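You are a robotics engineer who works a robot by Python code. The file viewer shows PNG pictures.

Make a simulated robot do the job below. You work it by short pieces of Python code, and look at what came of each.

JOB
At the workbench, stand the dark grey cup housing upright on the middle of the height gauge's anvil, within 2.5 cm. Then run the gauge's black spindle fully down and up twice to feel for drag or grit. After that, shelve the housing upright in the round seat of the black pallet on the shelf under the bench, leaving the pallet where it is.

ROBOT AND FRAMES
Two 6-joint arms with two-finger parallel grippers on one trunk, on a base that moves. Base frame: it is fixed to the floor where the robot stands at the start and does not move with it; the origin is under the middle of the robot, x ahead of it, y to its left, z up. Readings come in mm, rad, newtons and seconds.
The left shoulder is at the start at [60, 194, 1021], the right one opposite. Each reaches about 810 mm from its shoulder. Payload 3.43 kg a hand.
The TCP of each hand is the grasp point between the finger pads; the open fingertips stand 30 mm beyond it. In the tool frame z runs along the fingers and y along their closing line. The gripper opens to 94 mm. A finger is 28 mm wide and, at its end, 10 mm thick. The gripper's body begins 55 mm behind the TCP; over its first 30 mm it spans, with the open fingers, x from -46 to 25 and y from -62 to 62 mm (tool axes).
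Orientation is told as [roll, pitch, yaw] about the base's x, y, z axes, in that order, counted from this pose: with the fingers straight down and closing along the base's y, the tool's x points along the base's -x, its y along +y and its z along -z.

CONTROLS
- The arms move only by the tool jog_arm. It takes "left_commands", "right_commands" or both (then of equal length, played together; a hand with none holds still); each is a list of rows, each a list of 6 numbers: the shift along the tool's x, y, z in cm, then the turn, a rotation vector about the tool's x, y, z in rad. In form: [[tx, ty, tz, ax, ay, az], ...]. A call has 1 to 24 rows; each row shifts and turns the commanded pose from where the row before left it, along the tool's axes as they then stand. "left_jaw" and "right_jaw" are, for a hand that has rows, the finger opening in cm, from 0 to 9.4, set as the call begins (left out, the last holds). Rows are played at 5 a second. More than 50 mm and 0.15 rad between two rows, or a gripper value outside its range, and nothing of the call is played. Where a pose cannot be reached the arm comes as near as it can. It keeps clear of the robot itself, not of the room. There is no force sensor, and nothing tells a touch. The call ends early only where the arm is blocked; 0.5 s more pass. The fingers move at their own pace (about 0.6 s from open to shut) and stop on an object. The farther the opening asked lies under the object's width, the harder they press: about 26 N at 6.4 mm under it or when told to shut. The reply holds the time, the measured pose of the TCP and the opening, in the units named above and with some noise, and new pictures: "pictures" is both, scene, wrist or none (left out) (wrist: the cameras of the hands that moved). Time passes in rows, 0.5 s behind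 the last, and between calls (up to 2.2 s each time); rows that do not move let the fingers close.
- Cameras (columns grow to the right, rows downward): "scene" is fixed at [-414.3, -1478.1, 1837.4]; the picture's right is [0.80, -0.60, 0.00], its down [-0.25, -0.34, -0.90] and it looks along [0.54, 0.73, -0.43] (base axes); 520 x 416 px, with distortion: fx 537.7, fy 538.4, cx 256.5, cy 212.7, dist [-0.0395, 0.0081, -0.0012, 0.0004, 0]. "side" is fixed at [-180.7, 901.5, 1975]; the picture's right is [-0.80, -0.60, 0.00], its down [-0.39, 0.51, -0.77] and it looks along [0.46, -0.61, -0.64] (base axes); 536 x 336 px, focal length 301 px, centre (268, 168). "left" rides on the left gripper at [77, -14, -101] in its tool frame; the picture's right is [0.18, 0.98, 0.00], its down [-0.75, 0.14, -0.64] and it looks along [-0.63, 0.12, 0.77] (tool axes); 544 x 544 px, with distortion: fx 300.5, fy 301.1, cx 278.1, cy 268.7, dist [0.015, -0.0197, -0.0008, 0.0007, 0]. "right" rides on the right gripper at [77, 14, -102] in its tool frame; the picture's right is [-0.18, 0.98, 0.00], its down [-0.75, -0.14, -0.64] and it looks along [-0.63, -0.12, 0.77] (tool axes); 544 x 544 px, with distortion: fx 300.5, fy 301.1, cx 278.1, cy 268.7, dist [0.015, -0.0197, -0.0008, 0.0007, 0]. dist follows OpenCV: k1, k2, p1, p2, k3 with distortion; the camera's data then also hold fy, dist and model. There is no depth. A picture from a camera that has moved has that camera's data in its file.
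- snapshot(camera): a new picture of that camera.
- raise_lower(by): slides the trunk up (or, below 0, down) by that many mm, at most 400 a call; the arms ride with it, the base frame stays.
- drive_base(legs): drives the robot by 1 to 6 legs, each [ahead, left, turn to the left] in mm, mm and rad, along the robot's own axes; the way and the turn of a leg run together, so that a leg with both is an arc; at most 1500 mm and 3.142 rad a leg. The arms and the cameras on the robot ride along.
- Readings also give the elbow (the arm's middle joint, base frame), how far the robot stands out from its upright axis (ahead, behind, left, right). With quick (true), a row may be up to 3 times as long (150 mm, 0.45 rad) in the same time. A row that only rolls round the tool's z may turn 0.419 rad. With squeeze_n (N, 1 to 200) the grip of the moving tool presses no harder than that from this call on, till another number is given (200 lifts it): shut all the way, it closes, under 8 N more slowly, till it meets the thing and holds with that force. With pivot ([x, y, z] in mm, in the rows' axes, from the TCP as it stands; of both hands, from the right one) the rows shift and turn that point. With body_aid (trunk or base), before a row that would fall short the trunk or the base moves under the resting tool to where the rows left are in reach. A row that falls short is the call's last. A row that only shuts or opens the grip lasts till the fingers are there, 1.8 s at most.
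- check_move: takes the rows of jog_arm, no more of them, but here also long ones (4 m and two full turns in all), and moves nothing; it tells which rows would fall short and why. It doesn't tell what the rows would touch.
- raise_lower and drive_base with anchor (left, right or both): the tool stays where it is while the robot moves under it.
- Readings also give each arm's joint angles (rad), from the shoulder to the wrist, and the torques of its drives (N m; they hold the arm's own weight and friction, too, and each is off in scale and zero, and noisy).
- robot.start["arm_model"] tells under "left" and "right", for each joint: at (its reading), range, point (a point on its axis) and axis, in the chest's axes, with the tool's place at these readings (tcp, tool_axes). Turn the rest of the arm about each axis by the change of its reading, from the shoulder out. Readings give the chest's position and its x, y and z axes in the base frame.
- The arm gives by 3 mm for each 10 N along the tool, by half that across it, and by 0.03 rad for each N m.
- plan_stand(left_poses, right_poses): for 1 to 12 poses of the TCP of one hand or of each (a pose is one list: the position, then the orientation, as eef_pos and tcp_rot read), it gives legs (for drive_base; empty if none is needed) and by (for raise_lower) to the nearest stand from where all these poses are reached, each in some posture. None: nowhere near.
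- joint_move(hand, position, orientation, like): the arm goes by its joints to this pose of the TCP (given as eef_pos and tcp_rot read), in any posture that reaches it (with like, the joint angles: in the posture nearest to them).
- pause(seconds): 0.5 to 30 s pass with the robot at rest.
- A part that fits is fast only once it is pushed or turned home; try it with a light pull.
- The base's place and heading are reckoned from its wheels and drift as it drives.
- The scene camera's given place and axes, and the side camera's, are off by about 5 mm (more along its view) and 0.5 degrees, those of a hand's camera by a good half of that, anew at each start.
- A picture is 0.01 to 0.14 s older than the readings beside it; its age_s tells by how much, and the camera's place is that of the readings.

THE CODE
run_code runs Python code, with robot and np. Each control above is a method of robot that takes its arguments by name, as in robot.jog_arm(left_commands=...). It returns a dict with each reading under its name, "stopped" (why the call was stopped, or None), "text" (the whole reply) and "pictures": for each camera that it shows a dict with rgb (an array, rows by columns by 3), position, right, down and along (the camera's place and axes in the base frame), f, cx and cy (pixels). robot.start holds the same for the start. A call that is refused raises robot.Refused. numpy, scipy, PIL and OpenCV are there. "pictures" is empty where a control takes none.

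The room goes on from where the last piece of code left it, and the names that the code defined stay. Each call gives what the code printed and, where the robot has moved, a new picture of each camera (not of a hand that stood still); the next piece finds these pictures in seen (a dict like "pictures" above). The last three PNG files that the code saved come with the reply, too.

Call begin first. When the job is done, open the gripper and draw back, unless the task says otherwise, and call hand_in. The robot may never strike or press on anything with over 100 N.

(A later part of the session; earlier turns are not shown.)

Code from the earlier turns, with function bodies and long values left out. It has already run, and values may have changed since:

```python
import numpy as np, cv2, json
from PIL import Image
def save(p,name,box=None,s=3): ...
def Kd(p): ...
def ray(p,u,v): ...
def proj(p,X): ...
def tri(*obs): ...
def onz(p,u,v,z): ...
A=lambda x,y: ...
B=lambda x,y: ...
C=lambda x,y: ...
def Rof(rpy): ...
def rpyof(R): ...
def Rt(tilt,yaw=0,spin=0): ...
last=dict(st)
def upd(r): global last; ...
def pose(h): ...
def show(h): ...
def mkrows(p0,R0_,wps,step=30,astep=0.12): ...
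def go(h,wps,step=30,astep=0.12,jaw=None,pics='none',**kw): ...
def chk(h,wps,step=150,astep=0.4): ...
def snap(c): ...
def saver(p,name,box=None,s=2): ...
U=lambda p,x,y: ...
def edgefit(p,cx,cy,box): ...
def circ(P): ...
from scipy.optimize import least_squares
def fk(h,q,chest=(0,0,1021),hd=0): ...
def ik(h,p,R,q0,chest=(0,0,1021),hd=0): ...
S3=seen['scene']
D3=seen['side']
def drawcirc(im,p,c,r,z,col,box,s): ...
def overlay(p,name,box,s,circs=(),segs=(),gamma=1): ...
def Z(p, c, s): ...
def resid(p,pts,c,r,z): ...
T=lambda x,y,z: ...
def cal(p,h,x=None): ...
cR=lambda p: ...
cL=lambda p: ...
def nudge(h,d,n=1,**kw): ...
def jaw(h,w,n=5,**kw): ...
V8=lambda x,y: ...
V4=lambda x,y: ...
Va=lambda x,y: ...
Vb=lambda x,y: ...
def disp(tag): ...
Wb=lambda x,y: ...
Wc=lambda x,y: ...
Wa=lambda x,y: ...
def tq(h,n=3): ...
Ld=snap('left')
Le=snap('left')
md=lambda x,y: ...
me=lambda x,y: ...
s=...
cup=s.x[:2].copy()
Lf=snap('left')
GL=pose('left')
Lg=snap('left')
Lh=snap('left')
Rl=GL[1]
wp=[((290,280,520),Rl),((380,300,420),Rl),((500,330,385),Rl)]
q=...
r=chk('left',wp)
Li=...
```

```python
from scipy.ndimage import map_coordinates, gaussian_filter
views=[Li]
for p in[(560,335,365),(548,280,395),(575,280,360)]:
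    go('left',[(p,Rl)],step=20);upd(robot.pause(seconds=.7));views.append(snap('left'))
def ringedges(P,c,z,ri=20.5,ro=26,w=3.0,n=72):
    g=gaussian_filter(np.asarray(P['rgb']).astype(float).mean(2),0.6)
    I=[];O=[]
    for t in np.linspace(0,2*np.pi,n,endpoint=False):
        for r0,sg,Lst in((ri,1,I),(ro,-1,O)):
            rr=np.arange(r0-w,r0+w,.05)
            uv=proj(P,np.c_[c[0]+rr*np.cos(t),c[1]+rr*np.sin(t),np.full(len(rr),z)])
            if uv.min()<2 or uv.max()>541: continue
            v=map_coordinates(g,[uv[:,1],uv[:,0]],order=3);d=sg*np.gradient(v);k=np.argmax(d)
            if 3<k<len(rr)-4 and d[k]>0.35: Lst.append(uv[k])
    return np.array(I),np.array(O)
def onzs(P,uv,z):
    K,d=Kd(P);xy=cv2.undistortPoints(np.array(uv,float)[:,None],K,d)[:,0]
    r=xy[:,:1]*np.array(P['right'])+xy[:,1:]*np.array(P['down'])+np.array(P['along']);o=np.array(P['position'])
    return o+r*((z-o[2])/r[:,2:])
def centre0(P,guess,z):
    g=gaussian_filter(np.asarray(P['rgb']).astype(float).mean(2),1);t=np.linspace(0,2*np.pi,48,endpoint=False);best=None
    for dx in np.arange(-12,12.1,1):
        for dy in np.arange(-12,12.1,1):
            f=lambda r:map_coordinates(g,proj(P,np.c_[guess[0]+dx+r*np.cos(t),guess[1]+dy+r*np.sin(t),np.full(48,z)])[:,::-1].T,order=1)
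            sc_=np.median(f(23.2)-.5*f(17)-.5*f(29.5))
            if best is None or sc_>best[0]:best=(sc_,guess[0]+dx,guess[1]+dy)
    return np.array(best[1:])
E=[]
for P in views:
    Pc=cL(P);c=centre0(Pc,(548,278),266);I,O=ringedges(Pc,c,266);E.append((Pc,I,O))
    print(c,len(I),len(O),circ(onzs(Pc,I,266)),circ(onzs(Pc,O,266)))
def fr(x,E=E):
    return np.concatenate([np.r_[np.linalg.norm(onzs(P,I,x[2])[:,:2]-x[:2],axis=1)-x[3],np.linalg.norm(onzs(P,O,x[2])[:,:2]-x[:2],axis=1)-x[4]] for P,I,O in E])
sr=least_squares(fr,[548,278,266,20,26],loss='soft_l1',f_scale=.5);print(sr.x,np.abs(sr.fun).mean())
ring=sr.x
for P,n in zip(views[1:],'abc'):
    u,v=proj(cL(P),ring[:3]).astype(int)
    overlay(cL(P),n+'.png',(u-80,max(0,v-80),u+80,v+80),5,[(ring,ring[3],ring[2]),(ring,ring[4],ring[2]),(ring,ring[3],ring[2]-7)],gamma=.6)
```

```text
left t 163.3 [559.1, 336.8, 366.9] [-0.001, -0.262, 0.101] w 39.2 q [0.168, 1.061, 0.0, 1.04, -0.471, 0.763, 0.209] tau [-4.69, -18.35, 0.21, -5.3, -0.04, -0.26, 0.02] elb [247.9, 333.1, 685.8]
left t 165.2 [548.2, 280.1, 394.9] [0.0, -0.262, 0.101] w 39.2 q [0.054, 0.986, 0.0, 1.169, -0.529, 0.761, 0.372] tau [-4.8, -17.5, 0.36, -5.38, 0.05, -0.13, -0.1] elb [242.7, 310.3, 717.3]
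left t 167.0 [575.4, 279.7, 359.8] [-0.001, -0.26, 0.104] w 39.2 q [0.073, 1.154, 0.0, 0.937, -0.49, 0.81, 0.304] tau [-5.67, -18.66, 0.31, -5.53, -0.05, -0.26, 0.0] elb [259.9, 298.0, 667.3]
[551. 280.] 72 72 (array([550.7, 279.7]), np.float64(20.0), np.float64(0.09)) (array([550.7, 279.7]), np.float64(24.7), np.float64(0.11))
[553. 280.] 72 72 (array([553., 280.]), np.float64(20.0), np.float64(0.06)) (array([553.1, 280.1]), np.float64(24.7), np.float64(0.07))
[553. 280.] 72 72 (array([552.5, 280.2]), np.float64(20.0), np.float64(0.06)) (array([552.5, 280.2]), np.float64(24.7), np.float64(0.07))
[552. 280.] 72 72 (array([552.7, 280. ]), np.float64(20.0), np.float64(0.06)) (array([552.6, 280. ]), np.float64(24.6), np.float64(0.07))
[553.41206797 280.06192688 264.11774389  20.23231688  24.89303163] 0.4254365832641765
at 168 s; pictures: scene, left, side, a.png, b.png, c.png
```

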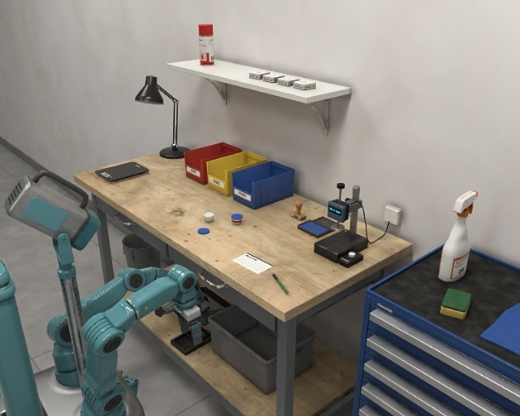

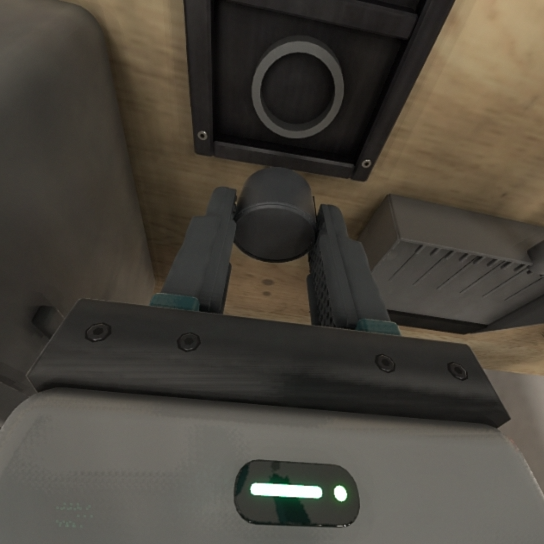

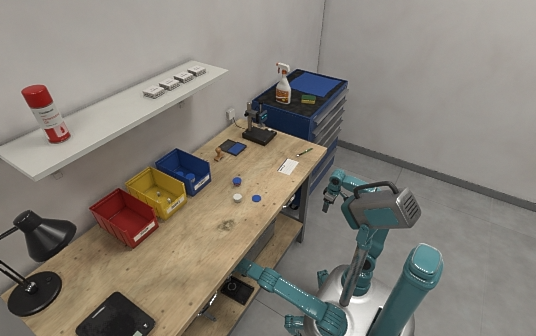

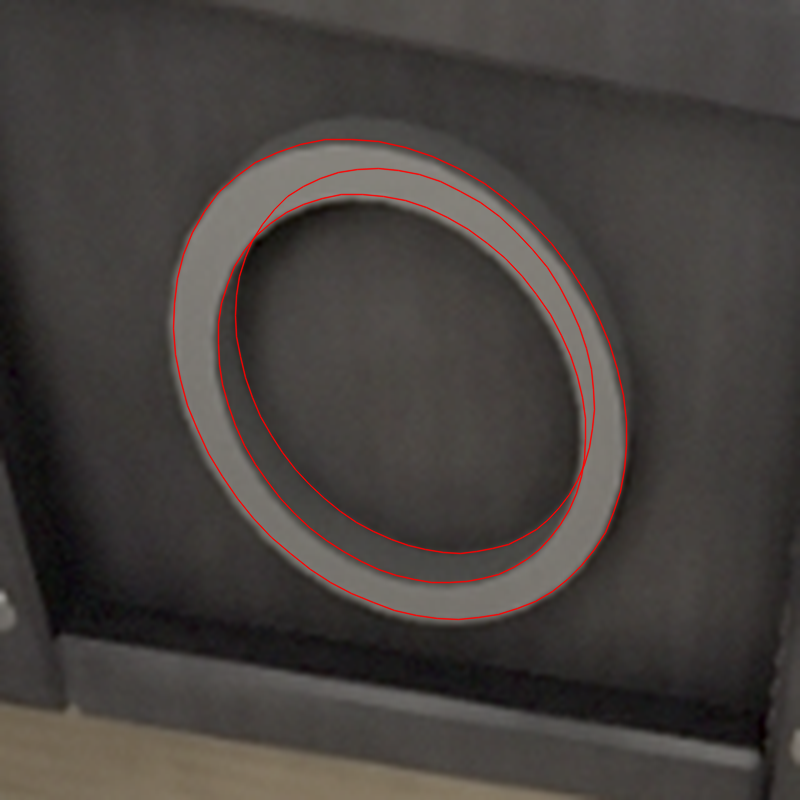

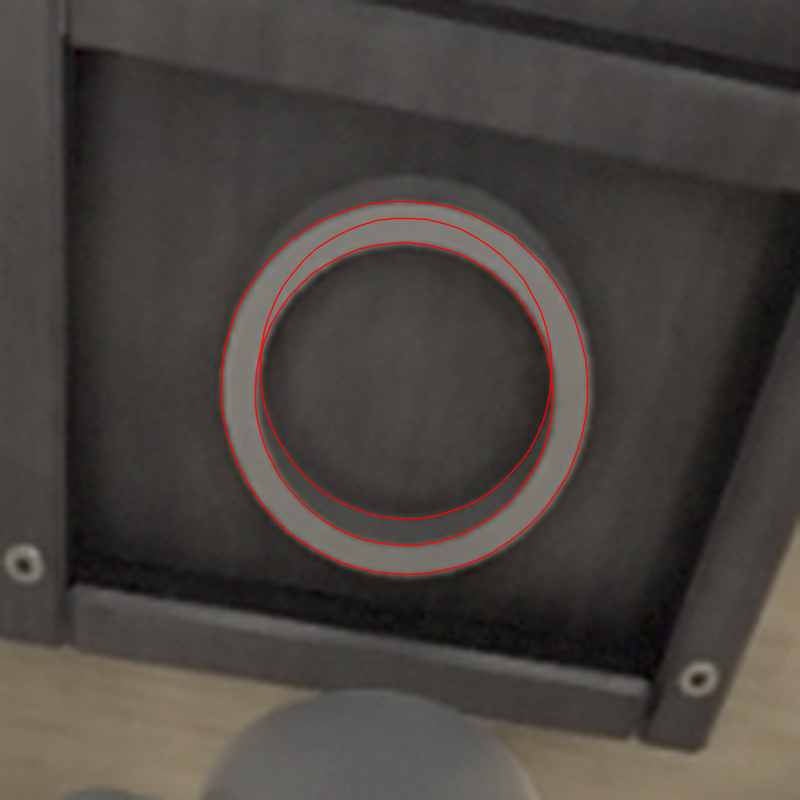

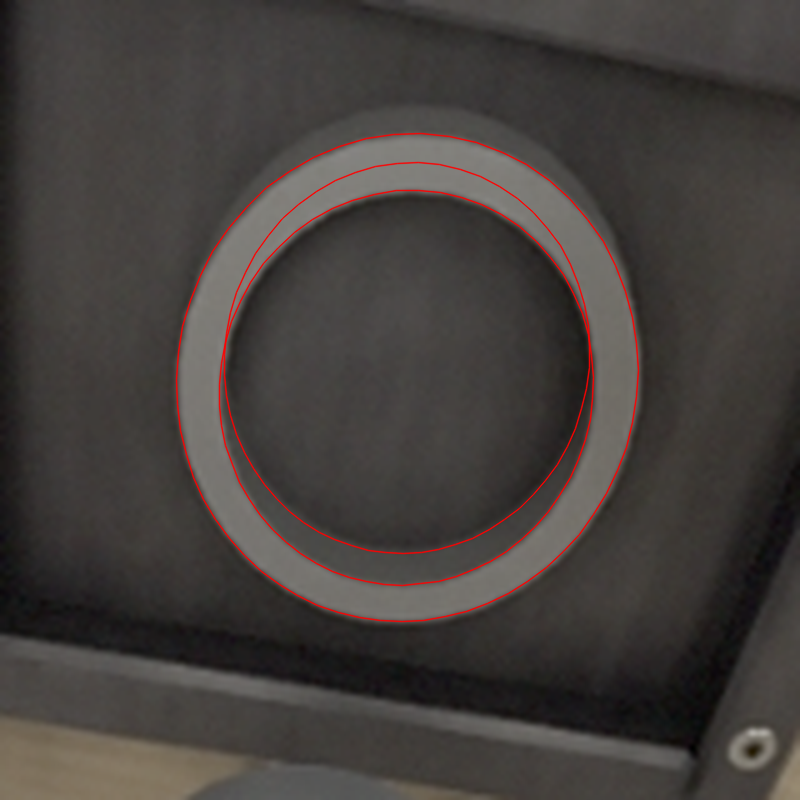

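```python
def cupedges(P,c,z,r0,ang,w=3.0):
    a=np.asarray(P['rgb']).astype(float);g=gaussian_filter(a[...,0],0.6);out=[]
    for t in np.radians(ang):
        rr=np.arange(r0-w,r0+w,.05)
        uv=proj(P,np.c_[c[0]+rr*np.cos(t),c[1]+rr*np.sin(t),np.full(len(rr),z)])
        v=map_coordinates(g,[uv[:,1],uv[:,0]],order=3);d=np.gradient(v);k=np.argmax(d)
        if 3<k<len(rr)-4: out.append(uv[k])
    return np.array(out)
Pf=cL(Lf);Pg=cL(Lg)
ef=cupedges(Pf,cup,926.8,20.7,np.arange(-75,105,4));bf=cupedges(Pf,cup,899,18,np.arange(135,245,4))
eg=cupedges(Pg,cup,926.8,20.7,np.arange(-45,60,4));bg=cupedges(Lh|{k:Pg[k] for k in('position','right','down','along')},cup,899,18,np.arange(135,245,4))
for z in(927,929,931):
    print(z,'rim f',circ(onzs(Pf,ef,z)),'rim g',circ(onzs(Pg,eg,z)),'base',circ(onzs(Pf,bf,z-28.5)),circ(onzs(Pg,bg,z-28.5)))
e_d=cupedges(cL(Ld),cup,926.8,20.7,np.arange(-130,30,4));e_e=cupedges(cL(Le),cup,926.8,20.7,np.arange(-75,100,4))
for z in(925,927,929,931): print(z,circ(onzs(cL(Ld),e_d,z)),circ(onzs(cL(Le),e_e,z)),circ(onzs(Pf,ef,z)))
print(GL[0])
```

```text
927 rim f (array([416.8,  20.1]), np.float64(20.4), np.float64(0.12)) rim g (array([418.1,  19.9]), np.float64(20.1), np.float64(0.07)) base (array([417.1,  20.2]), np.float64(18.1), np.float64(0.05)) (array([417.2,  19.7]), np.float64(18.2), np.float64(0.05))
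929 rim f (array([414.6,  19.6]), np.float64(19.9), np.float64(0.12)) rim g (array([415.9,  19.4]), np.float64(19.7), np.float64(0.07)) base (array([415.4,  19.8]), np.float64(17.8), np.float64(0.05)) (array([415.5,  19.4]), np.float64(17.9), np.float64(0.05))
931 rim f (array([412.4,  19.1]), np.float64(19.5), np.float64(0.11)) rim g (array([413.7,  18.9]), np.float64(19.3), np.float64(0.07)) base (array([413.6,  19.4]), np.float64(17.6), np.float64(0.05)) (array([413.8,  19. ]), np.float64(17.6), np.float64(0.05))
925 (array([419.3,  18.3]), np.float64(21.1), np.float64(0.19)) (array([416.7,  20.4]), np.float64(20.7), np.float64(0.1)) (array([419. ,  20.6]), np.float64(20.8), np.float64(0.12))
927 (array([417.9,  19.3]), np.float64(20.9), np.float64(0.19)) (array([415.1,  20.1]), np.float64(20.5), np.float64(0.1)) (array([416.8,  20.1]), np.float64(20.4), np.float64(0.12))
929 (array([416.5,  20.3]), np.float64(20.7), np.float64(0.19)) (array([413.5,  19.8]), np.float64(20.2), np.float64(0.1)) (array([414.6,  19.6]), np.float64(19.9), np.float64(0.12))
931 (array([415.1,  21.2]), np.float64(20.4), np.float64(0.19)) (array([411.9,  19.5]), np.float64(19.9), np.float64(0.09)) (array([412.4,  19.1]), np.float64(19.5), np.float64(0.11))
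[410.1  19.6 945. ]
at 168 s; pictures: none, as the robot has not moved
```

```python
off=np.array([6.3,-0.05,-45.7])
offT=GL[1].T@off
def cupbase():
    p,R=pose('left');return p+R@offT
def look(name,zr=264.1):
    upd(robot.pause(seconds=.6));P=snap('left');Pc=cL(P)
    # cup base in the camera's frame is fixed: take it from the grasp picture
    M0=np.array([Pg['right'],Pg['down'],Pg['along']]);cb=M0@(GL[0]+off-Pg['position'])
    M=np.array([Pc['right'],Pc['down'],Pc['along']]);B_=Pc['position']+M.T@cb
    g=gaussian_filter(np.asarray(P['rgb']).astype(float).mean(2),0.6);pts=[];rs=[]
    for r0,sg,angs in((ring[4],-1,np.arange(115,256,4)),(ring[3],1,np.arange(140,231,4))):
        for t in np.radians(angs):
            rr=np.arange(r0-2.5,r0+2.5,.05)
            uv=proj(Pc,np.c_[ring[0]+rr*np.cos(t),ring[1]+rr*np.sin(t),np.full(len(rr),zr)])
            v=map_coordinates(g,[uv[:,1],uv[:,0]],order=3);d=sg*np.gradient(v);k=np.argmax(d)
            if 3<k<len(rr)-4 and d[k]>0.3: pts.append(uv[k]);rs.append(r0)
    X=onzs(Pc,pts,zr)[:,:2];rs=np.array(rs)
    s_=least_squares(lambda c:np.linalg.norm(X-c,axis=1)-rs,ring[:2],loss='soft_l1',f_scale=.2)
    print('tcp',last['left_eef_pos'],'base',B_.round(2),'ring',s_.x.round(2),len(X),np.median(np.abs(s_.fun)).round(2),'free fit outer',circ(X[rs>22]),'err ring-base',(s_.x-B_[:2]).round(2))
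    overlay(Pc,name,(190,100,360,270),6,[(s_.x,ring[3],zr),(s_.x,ring[4],zr),(B_,18,B_[2])],gamma=.6)
    return s_.x-B_[:2],B_
T=np.r_[ring[:2],ring[2]]-off
go('left',[(T+[0,0,40],Rl),(T+[0,0,20],Rl)],step=10)
e,B_=look('a.png')
nudge('left',(e[0],e[1],-14),3)
e,B_=look('b.png')
```

```text
left t 169.3 [546.9, 280.1, 328.5] [0.001, -0.26, 0.103] w 39.2 q [0.098, 1.107, 0.0, 1.154, -0.583, 0.653, 0.412] tau [-5.16, -17.69, 0.45, -5.64, -0.03, -0.14, -0.05] elb [257.4, 309.0, 678.3]
tcp [547.0, 279.8, 328.9] base [554.72 280.45 281.73] ring [552.63 280.56] 59 0.06 free fit outer (array([552.6, 280.6]), np.float64(24.8), np.float64(0.06)) err ring-base [-2.09  0.11]
left t 170.9 [545.8, 281.2, 316.4] [0.0, -0.26, 0.101] w 39.2 q [0.106, 1.127, 0.0, 1.159, -0.6, 0.627, 0.424] tau [-4.79, -17.4, 0.21, -5.43, -0.04, -0.2, -0.01] elb [259.8, 313.0, 669.0]
tcp [545.8, 281.1, 316.2] base [552.41 280.29 269.85] ring [553.76 280.18] 59 0.04 free fit outer (array([554.2, 280.3]), np.float64(25.3), np.float64(0.07)) err ring-base [ 1.35 -0.11]
at 172 s; pictures: scene, left, side, a.png, b.png
```

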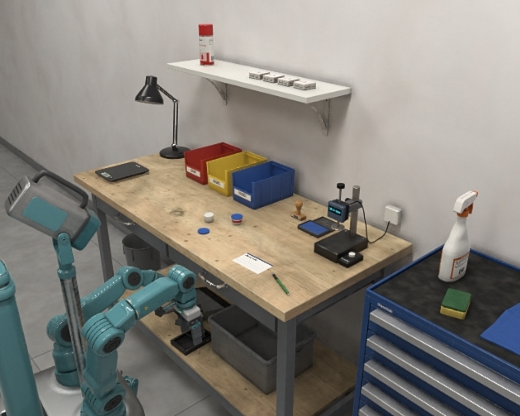

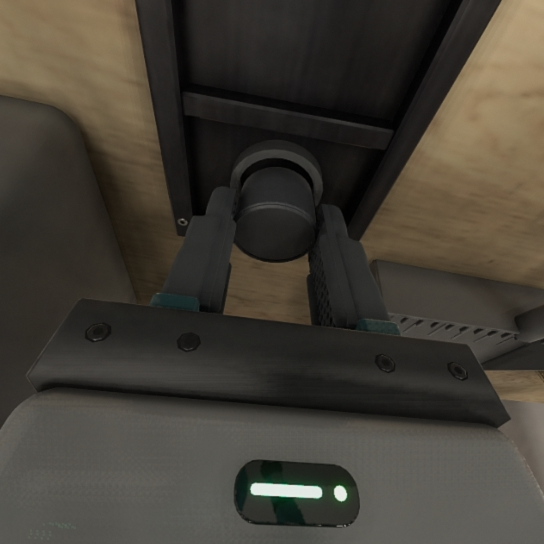

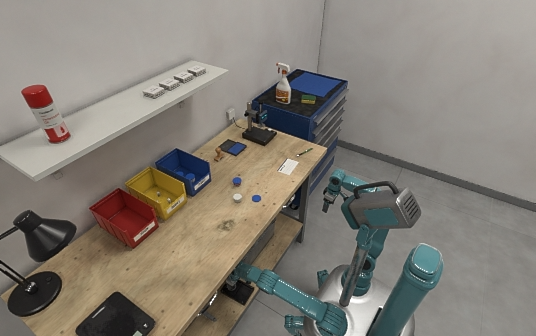

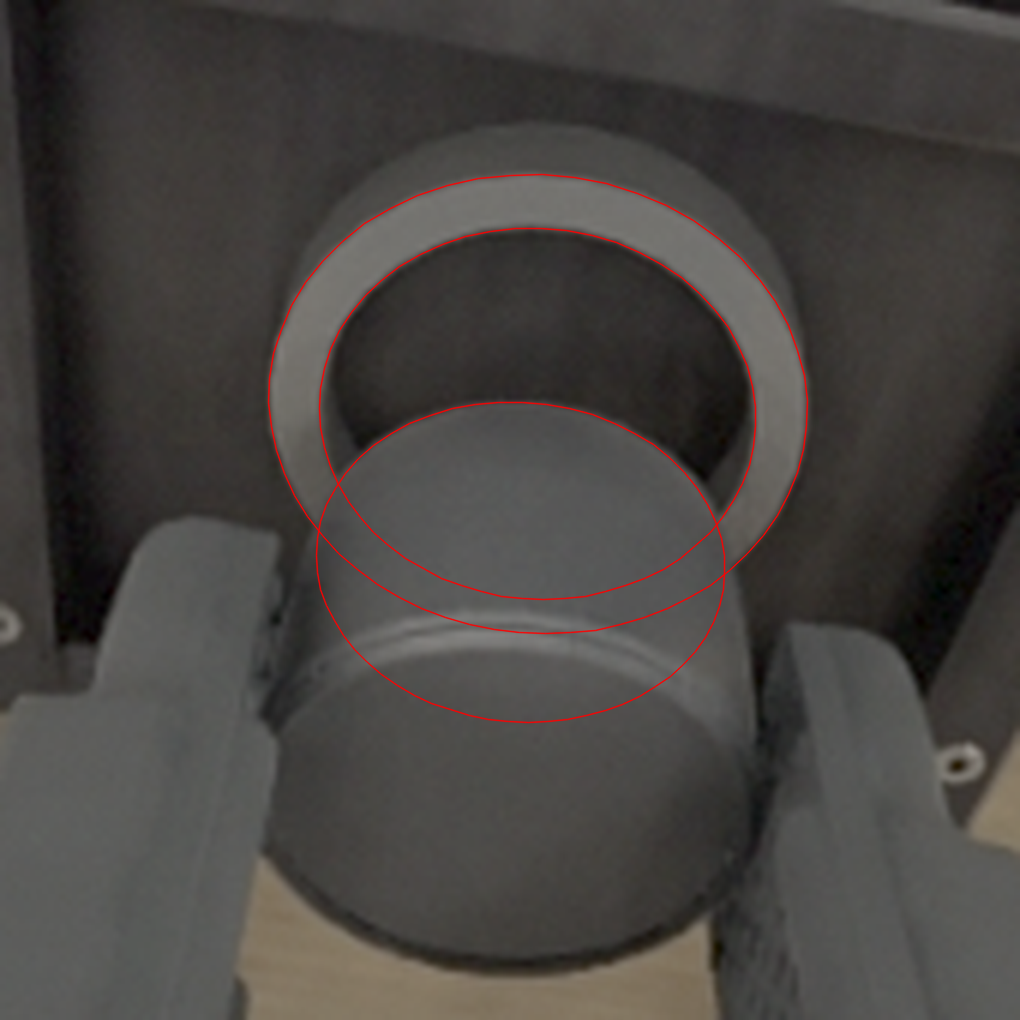

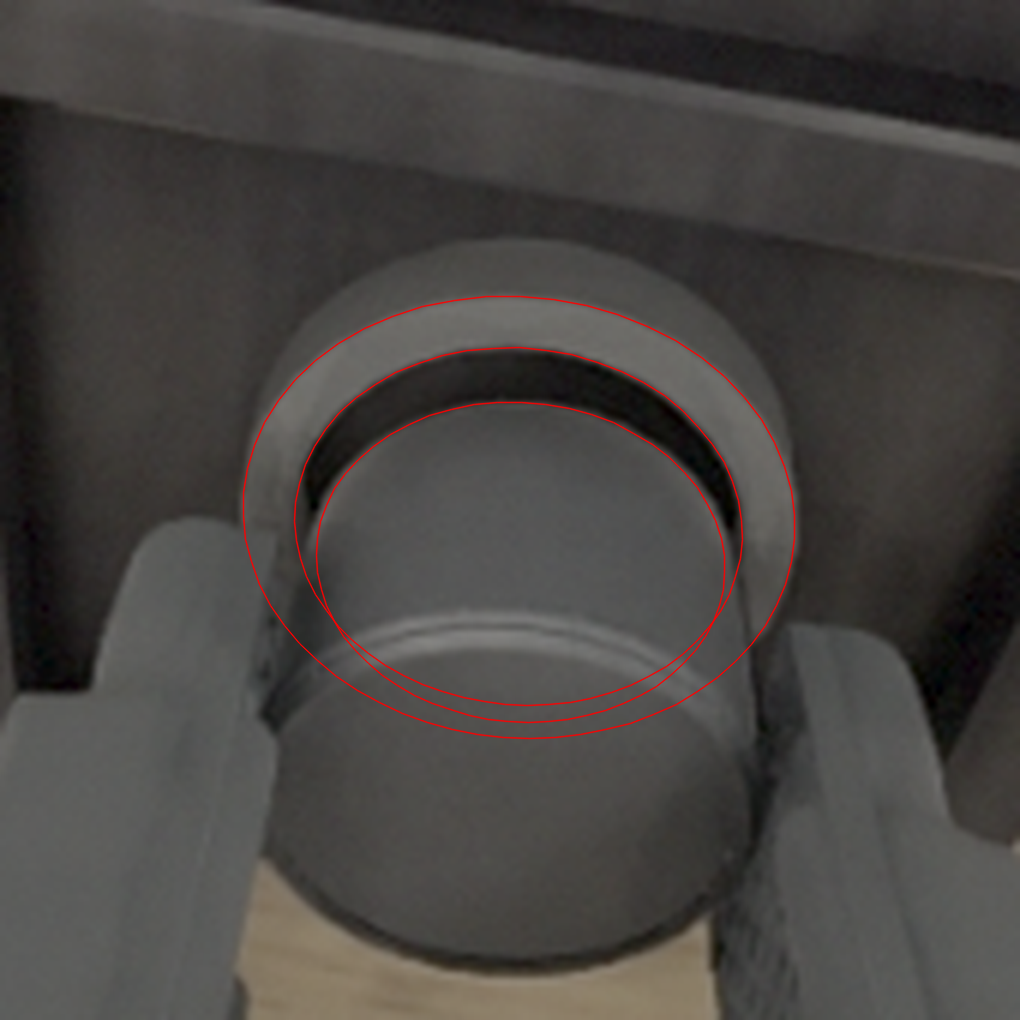

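```python
nudge('left',(1.1,-0.1,-2.5),2)
t0=tq('left',3);print(t0.round(2))
e,B_=look('a.png')
for i in range(10):
    r=upd(robot.jog_arm(left_commands=[[*map(float,pose('left')[1].T@np.array([0,0,-.13])),0,0,0]]))
    t=tq('left',2);d=t-t0;print(i,'d',d.round(2),last['left_eef_pos'])
    if d[3]>0.5 and d[1]>0.8: break
e,B_=look('b.png')
```

```text
left t 172.2 [546.5, 281.0, 313.6] [0.0, -0.26, 0.102] w 39.2 q [0.108, 1.138, 0.0, 1.145, -0.597, 0.63, 0.419] tau [-4.77, -18.11, 0.22, -5.08, -0.04, -0.2, -0.06] elb [257.7, 310.7, 669.0]
[ -4.94 -18.1    0.32  -5.19  -0.    -0.19  -0.06]
tcp [546.3, 280.9, 313.7] base [553.87 279.65 265.85] ring [552.54 279.02] 59 0.06 free fit outer (array([552.5, 279. ]), np.float64(24.9), np.float64(0.09)) err ring-base [-1.33 -0.63]
0 d [-0.    0.04 -0.06  0.08  0.01 -0.01  0.02] [546.9, 280.2, 310.9]
1 d [-0.11  0.03  0.06  0.18  0.01  0.02 -0.02] [546.0, 280.8, 310.2]
2 d [ 0.06  0.05 -0.17 -0.02 -0.   -0.01 -0.  ] [546.0, 279.8, 310.2]
3 d [-0.06  0.12 -0.05 -0.    0.01 -0.01  0.01] [546.1, 281.2, 309.1]
4 d [-0.15  0.01 -0.12  0.12 -0.    0.01 -0.  ] [545.8, 280.6, 307.2]
5 d [-0.04 -0.04 -0.03  0.08  0.    0.01  0.01] [545.3, 281.2, 306.4]
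6 d [ 0.   -0.13 -0.   -0.03  0.01 -0.01  0.03] [546.7, 280.1, 304.8]
7 d [ 0.45  1.06 -0.03  0.83  0.01  0.13 -0.  ] [545.2, 279.4, 303.8]
tcp [545.1, 279.4, 303.8] base [554.21 280.29 256.34] ring [553.18 280.14] 59 0.06 free fit outer (array([553.9, 280.3]), np.float64(25.6), np.float64(0.38)) err ring-base [-1.04 -0.15]
at 187 s; pictures: scene, left, side, a.png, b.png
```

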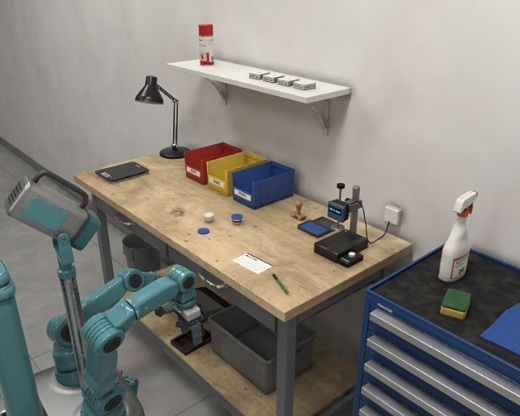

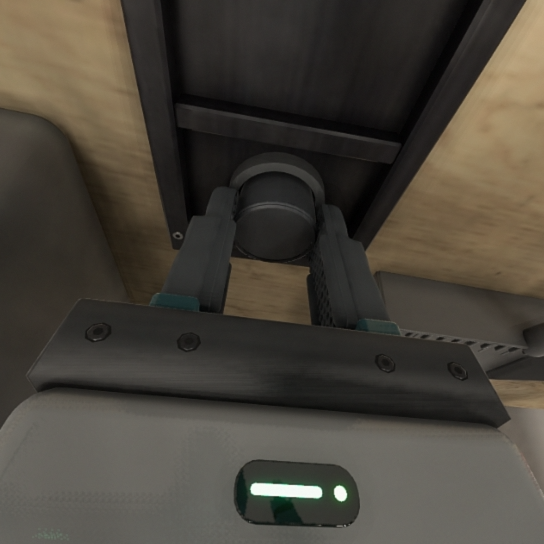

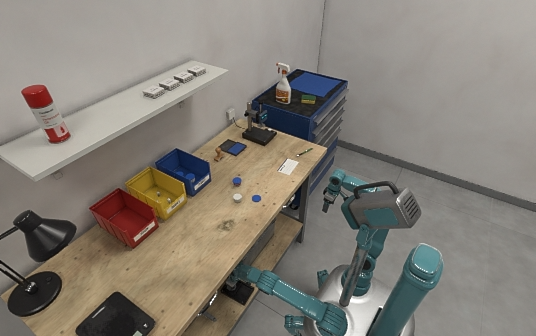

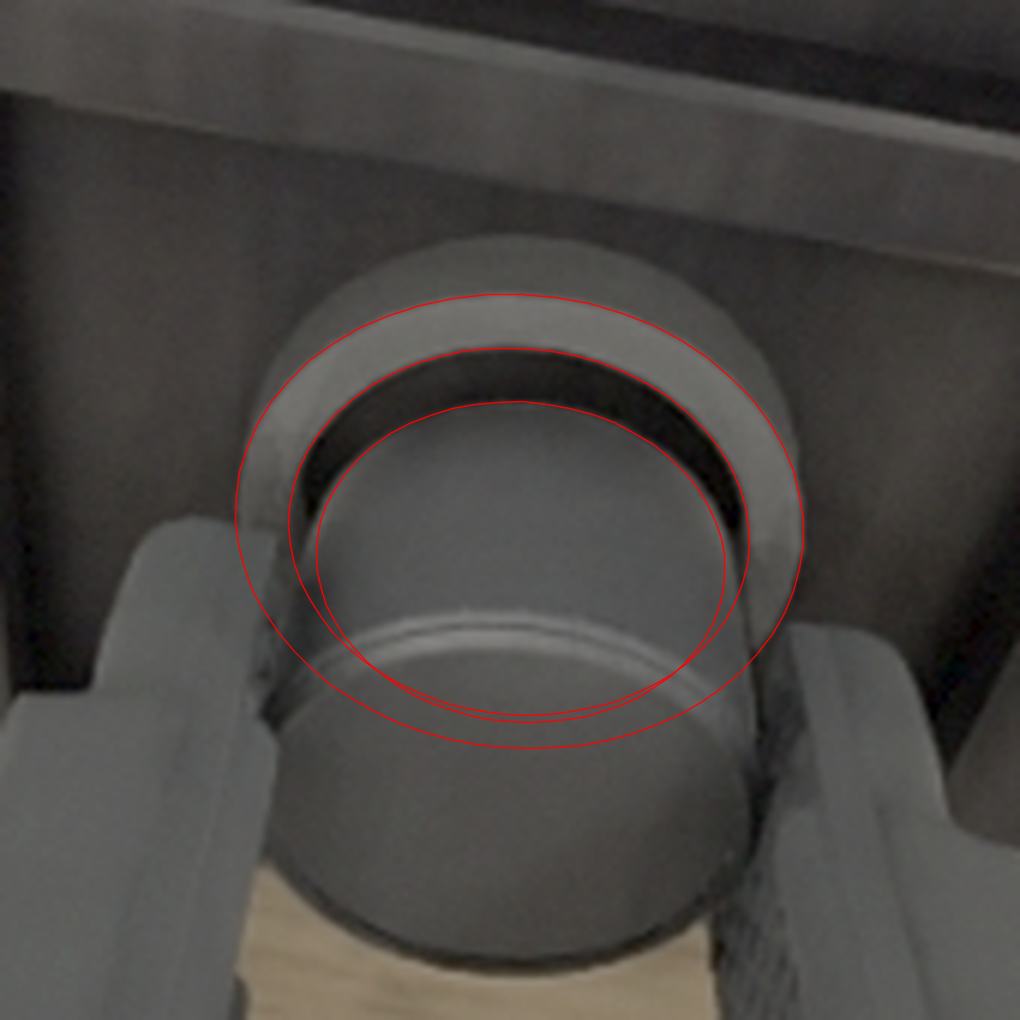

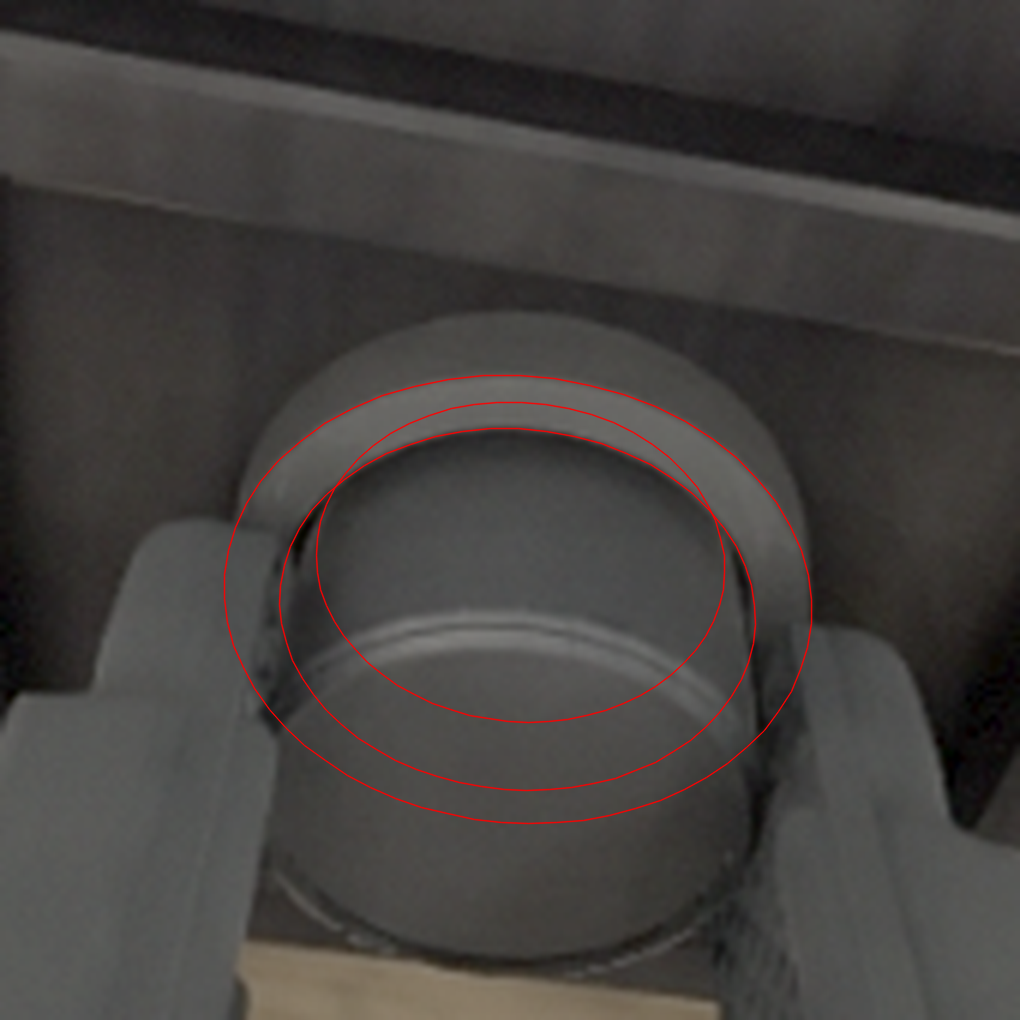

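```python
nudge('left',(0,0,-0.8),1);t=tq('left',2);print((t-t0).round(2),last['left_eef_pos'])
nudge('left',(0,0,1.0),1)
jaw('left',5.6,5)
Lj=snap('left')
nudge('left',(0,0,45),5)
upd(robot.pause(seconds=.6));Lk=snap('left')
cir=[(ring,ring[3],ring[2]),(ring,ring[4],ring[2]),(ring,20,ring[2]-7.5+29)]
overlay(cL(Lj),'a.png',(190,100,360,290),5.5,cir,gamma=.6)
overlay(cL(Lk),'b.png',(190,60,360,250),5.5,cir,gamma=.6)
```

```text
left t 187.2 [545.1, 279.4, 303.8] [0.002, -0.262, 0.099] w 39.2 q [0.113, 1.159, 0.0, 1.136, -0.606, 0.616, 0.424] tau [-4.14, -16.0, 0.36, -4.47, -0.02, -0.08, -0.02] elb [262.9, 311.3, 661.2]
[ 0.46  1.64 -0.12  0.99 -0.01  0.09  0.03] [545.1, 279.4, 303.8]
left t 188.6 [545.1, 279.4, 303.8] [0.002, -0.262, 0.099] w 39.2 q [0.113, 1.159, 0.0, 1.136, -0.607, 0.616, 0.426] tau [-4.79, -17.62, 0.51, -4.0, 0.03, -0.01, -0.09] elb [262.9, 311.3, 661.2]
left t 190.0 [545.1, 279.5, 303.9] [-0.001, -0.264, 0.103] w 56.5 q [0.113, 1.159, 0.0, 1.136, -0.606, 0.616, 0.426] tau [-4.83, -17.89, 0.34, -4.88, 0.0, -0.21, -0.04] elb [262.9, 311.3, 661.2]
left t 191.4 [546.3, 281.0, 348.7] [0.0, -0.262, 0.102] w 56.5 q [0.086, 1.065, 0.0, 1.176, -0.571, 0.675, 0.403] tau [-4.86, -17.76, 0.05, -5.59, 0.03, -0.12, -0.07] elb [254.2, 311.8, 689.7]
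at 192 s; pictures: scene, left, side, a.png, b.png
```

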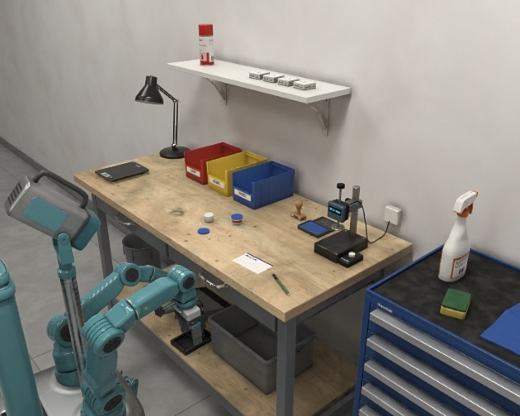

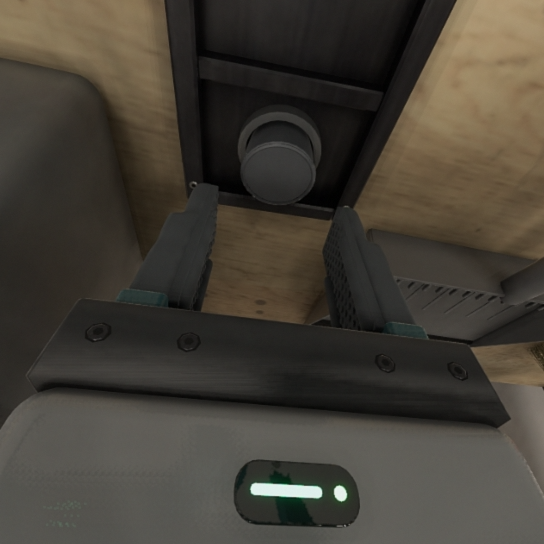

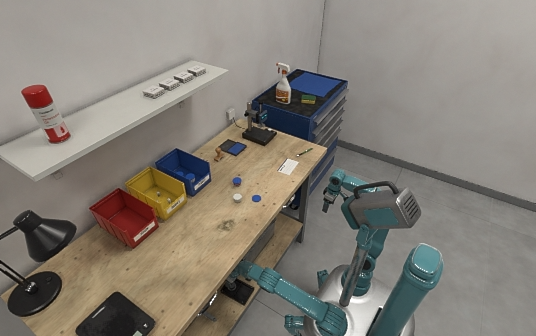

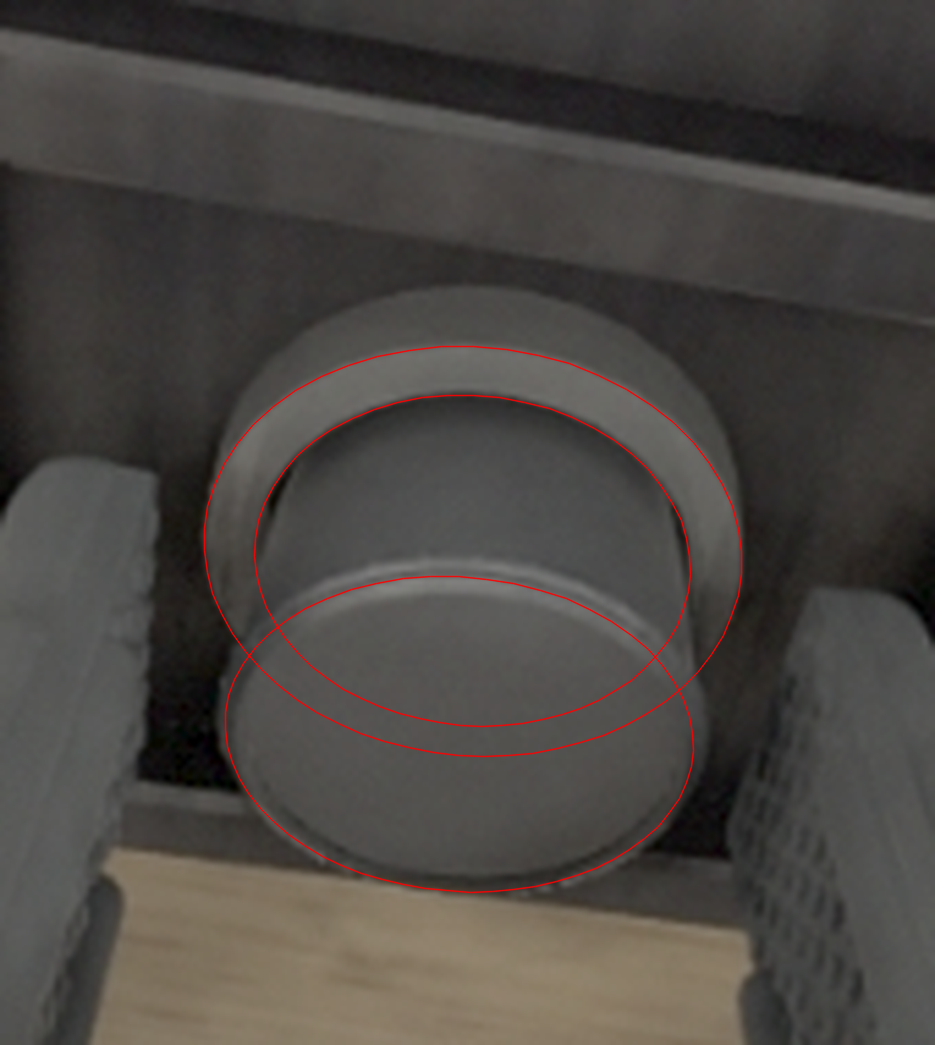

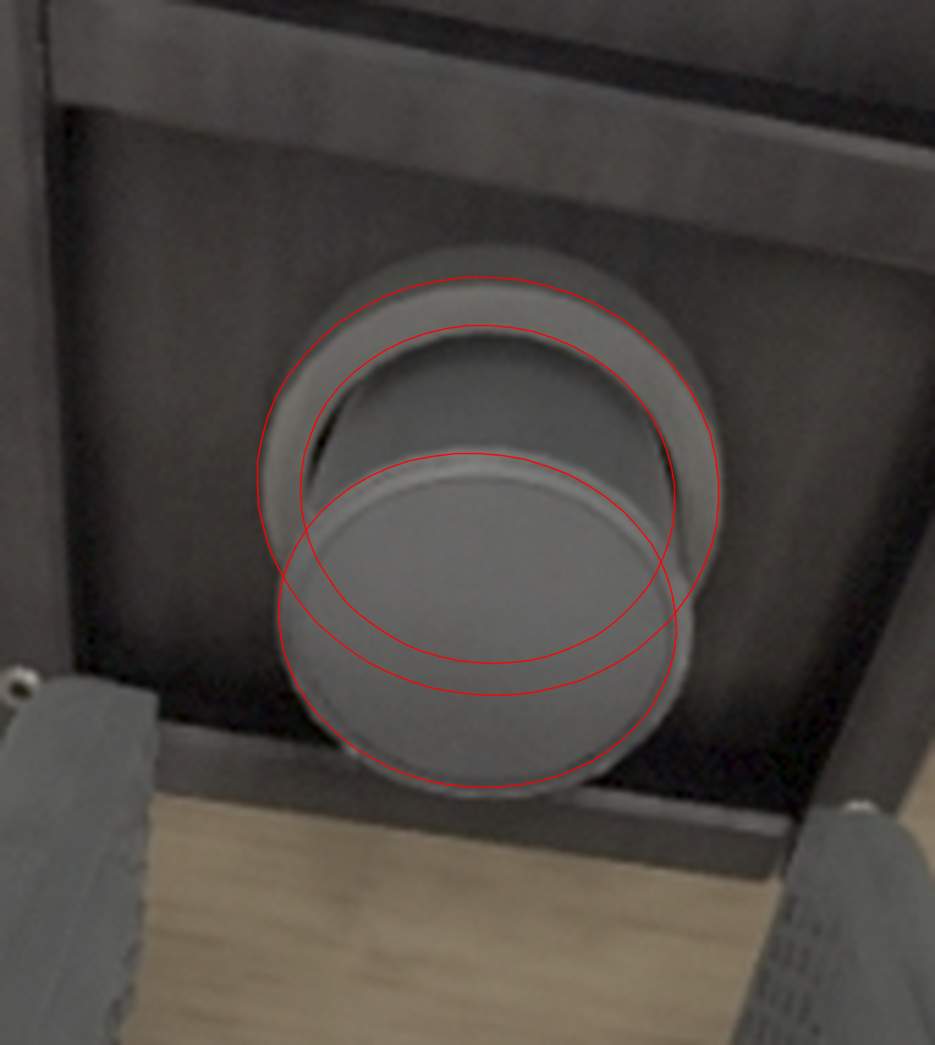

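```python
go('left',[((500,295,385),Rl),((380,300,420),Rl)],step=25,jaw=6.5)
Ll=snap('left')
go('left',[((290,280,520),Rl),((235,262,690),Rl)],step=35,jaw=9.4)
jaw('right',9.4,3)
r=upd(robot.raise_lower(by=380));print(last['stands out'],last['left_eef_pos'],last['right_eef_pos'])
r=upd(robot.drive_base(legs=[[-150,0,0]]))
u,v=proj(cL(Ll),ring[:3]).astype(int)
a=dict(Ll);a['rgb']=(255*(np.asarray(Ll['rgb'])/255.)**.6).astype(np.uint8)
saver(a,'a.png',(u-110,v-130,u+110,v+50),4.5)
Sf=snap('scene');Df=snap('side')
def sbs(a,b,box,s,name):
    f=lambda p:np.array(Image.fromarray(np.asarray(p['rgb']).astype(np.uint8)).crop(box).resize((int((box[2]-box[0])*s),int((box[3]-box[1])*s)),Image.LANCZOS))
    Image.fromarray(np.hstack([f(a),f(b)])).save(name)
sbs(S3,Sf,(140,130,420,416),2.6,'b.png');sbs(D3,Df,(150,80,330,320),3.6,'c.png')
```

```text
left t 194.3 [379.6, 298.4, 418.0] [0.0, -0.261, 0.102] w 65.3 q [0.096, 0.504, 0.0, 2.046, -0.913, 0.436, 0.794] tau [-2.95, -11.19, 0.23, -4.19, 0.02, -0.09, -0.09] elb [144.8, 352.8, 823.4]
left t 196.8 [235.9, 264.1, 693.0] [-0.005, -0.256, 0.102] w 94.1 q [-0.387, -0.222, 0.0, 2.002, -0.459, 1.281, 0.583] tau [-0.01, -0.95, 0.33, -6.38, 0.01, -0.25, -0.1] elb [-74.0, 375.3, 876.1]
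right t 197.8 [232.4, -224.0, 751.3] [0.006, -0.089, -0.006] w 93.9 q [-0.183, -0.124, 0.0, 1.616, -0.354, 1.618, 0.129] tau [-1.9, -3.78, 0.38, -5.6, 0.02, -0.04, 0.0] elb [-56.8, -247.4, 883.0]
[387.0, 311.0, 386.0, 369.0] [237.9, 265.2, 1071.1] [231.2, -225.0, 1130.7]
at 206 s; pictures: scene, right, left, side, a.png, b.png, c.png
```

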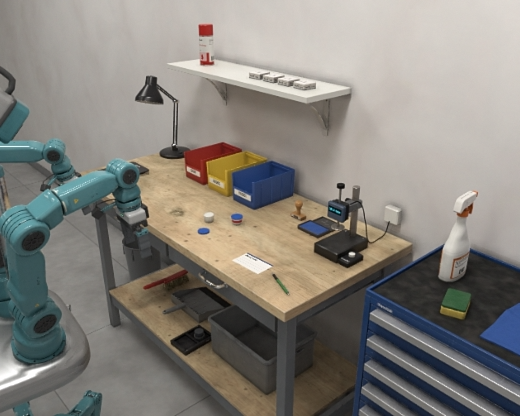

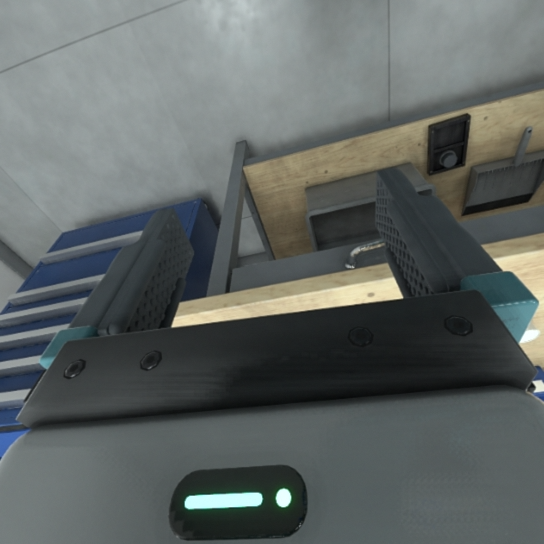

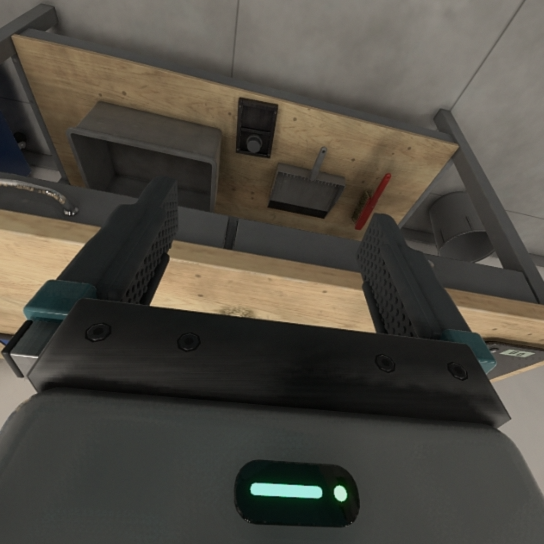

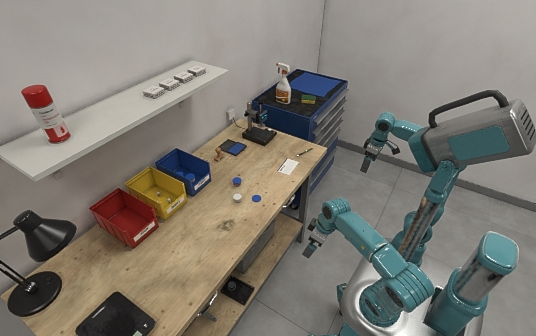

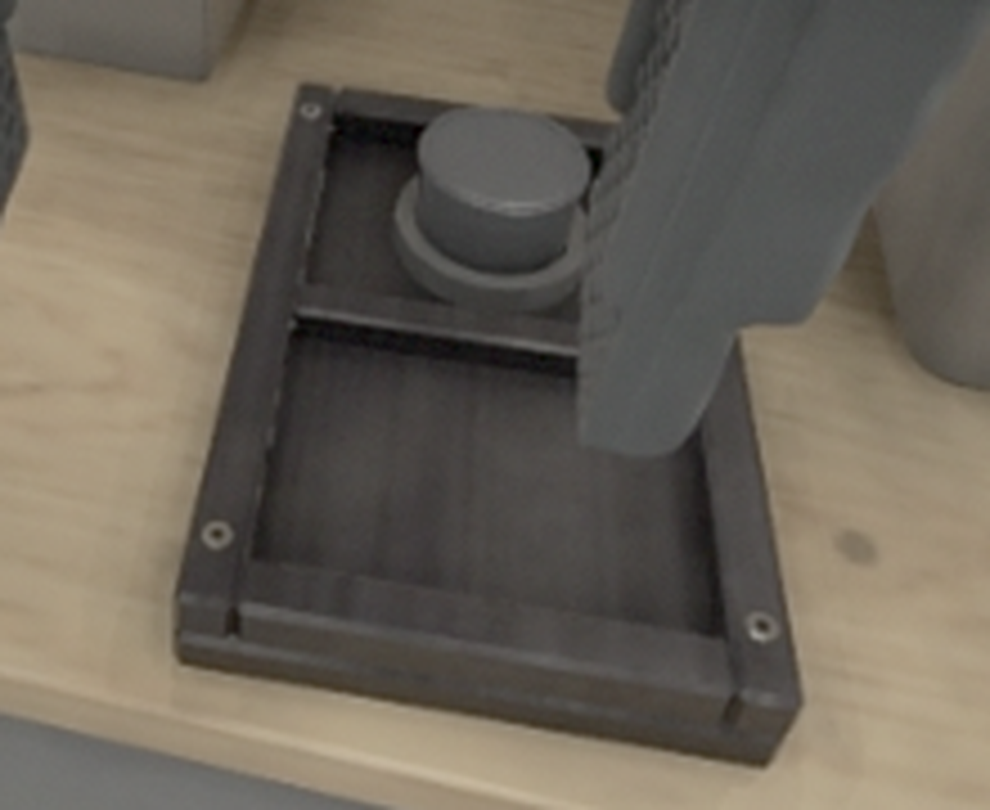

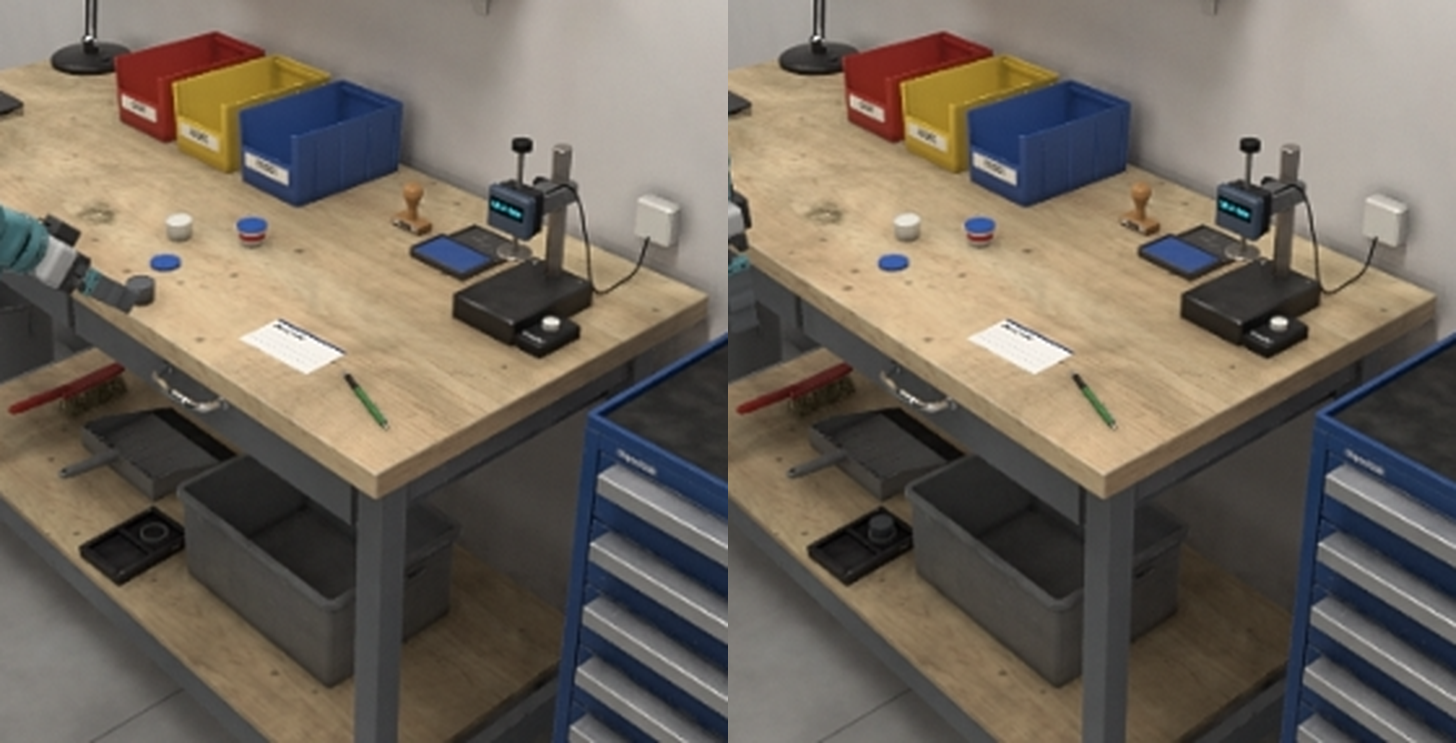

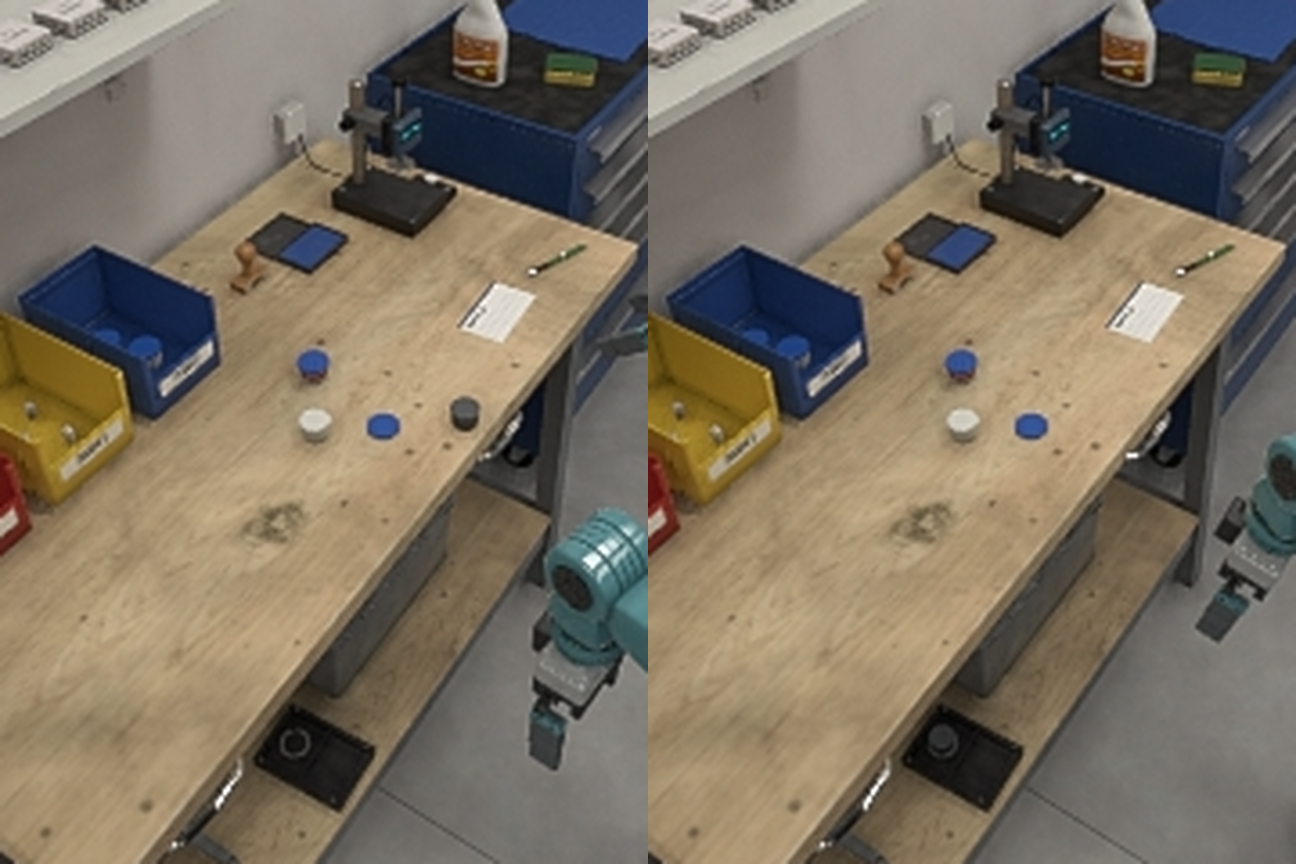

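Request:
hand_in()

```text
Handed in.
```

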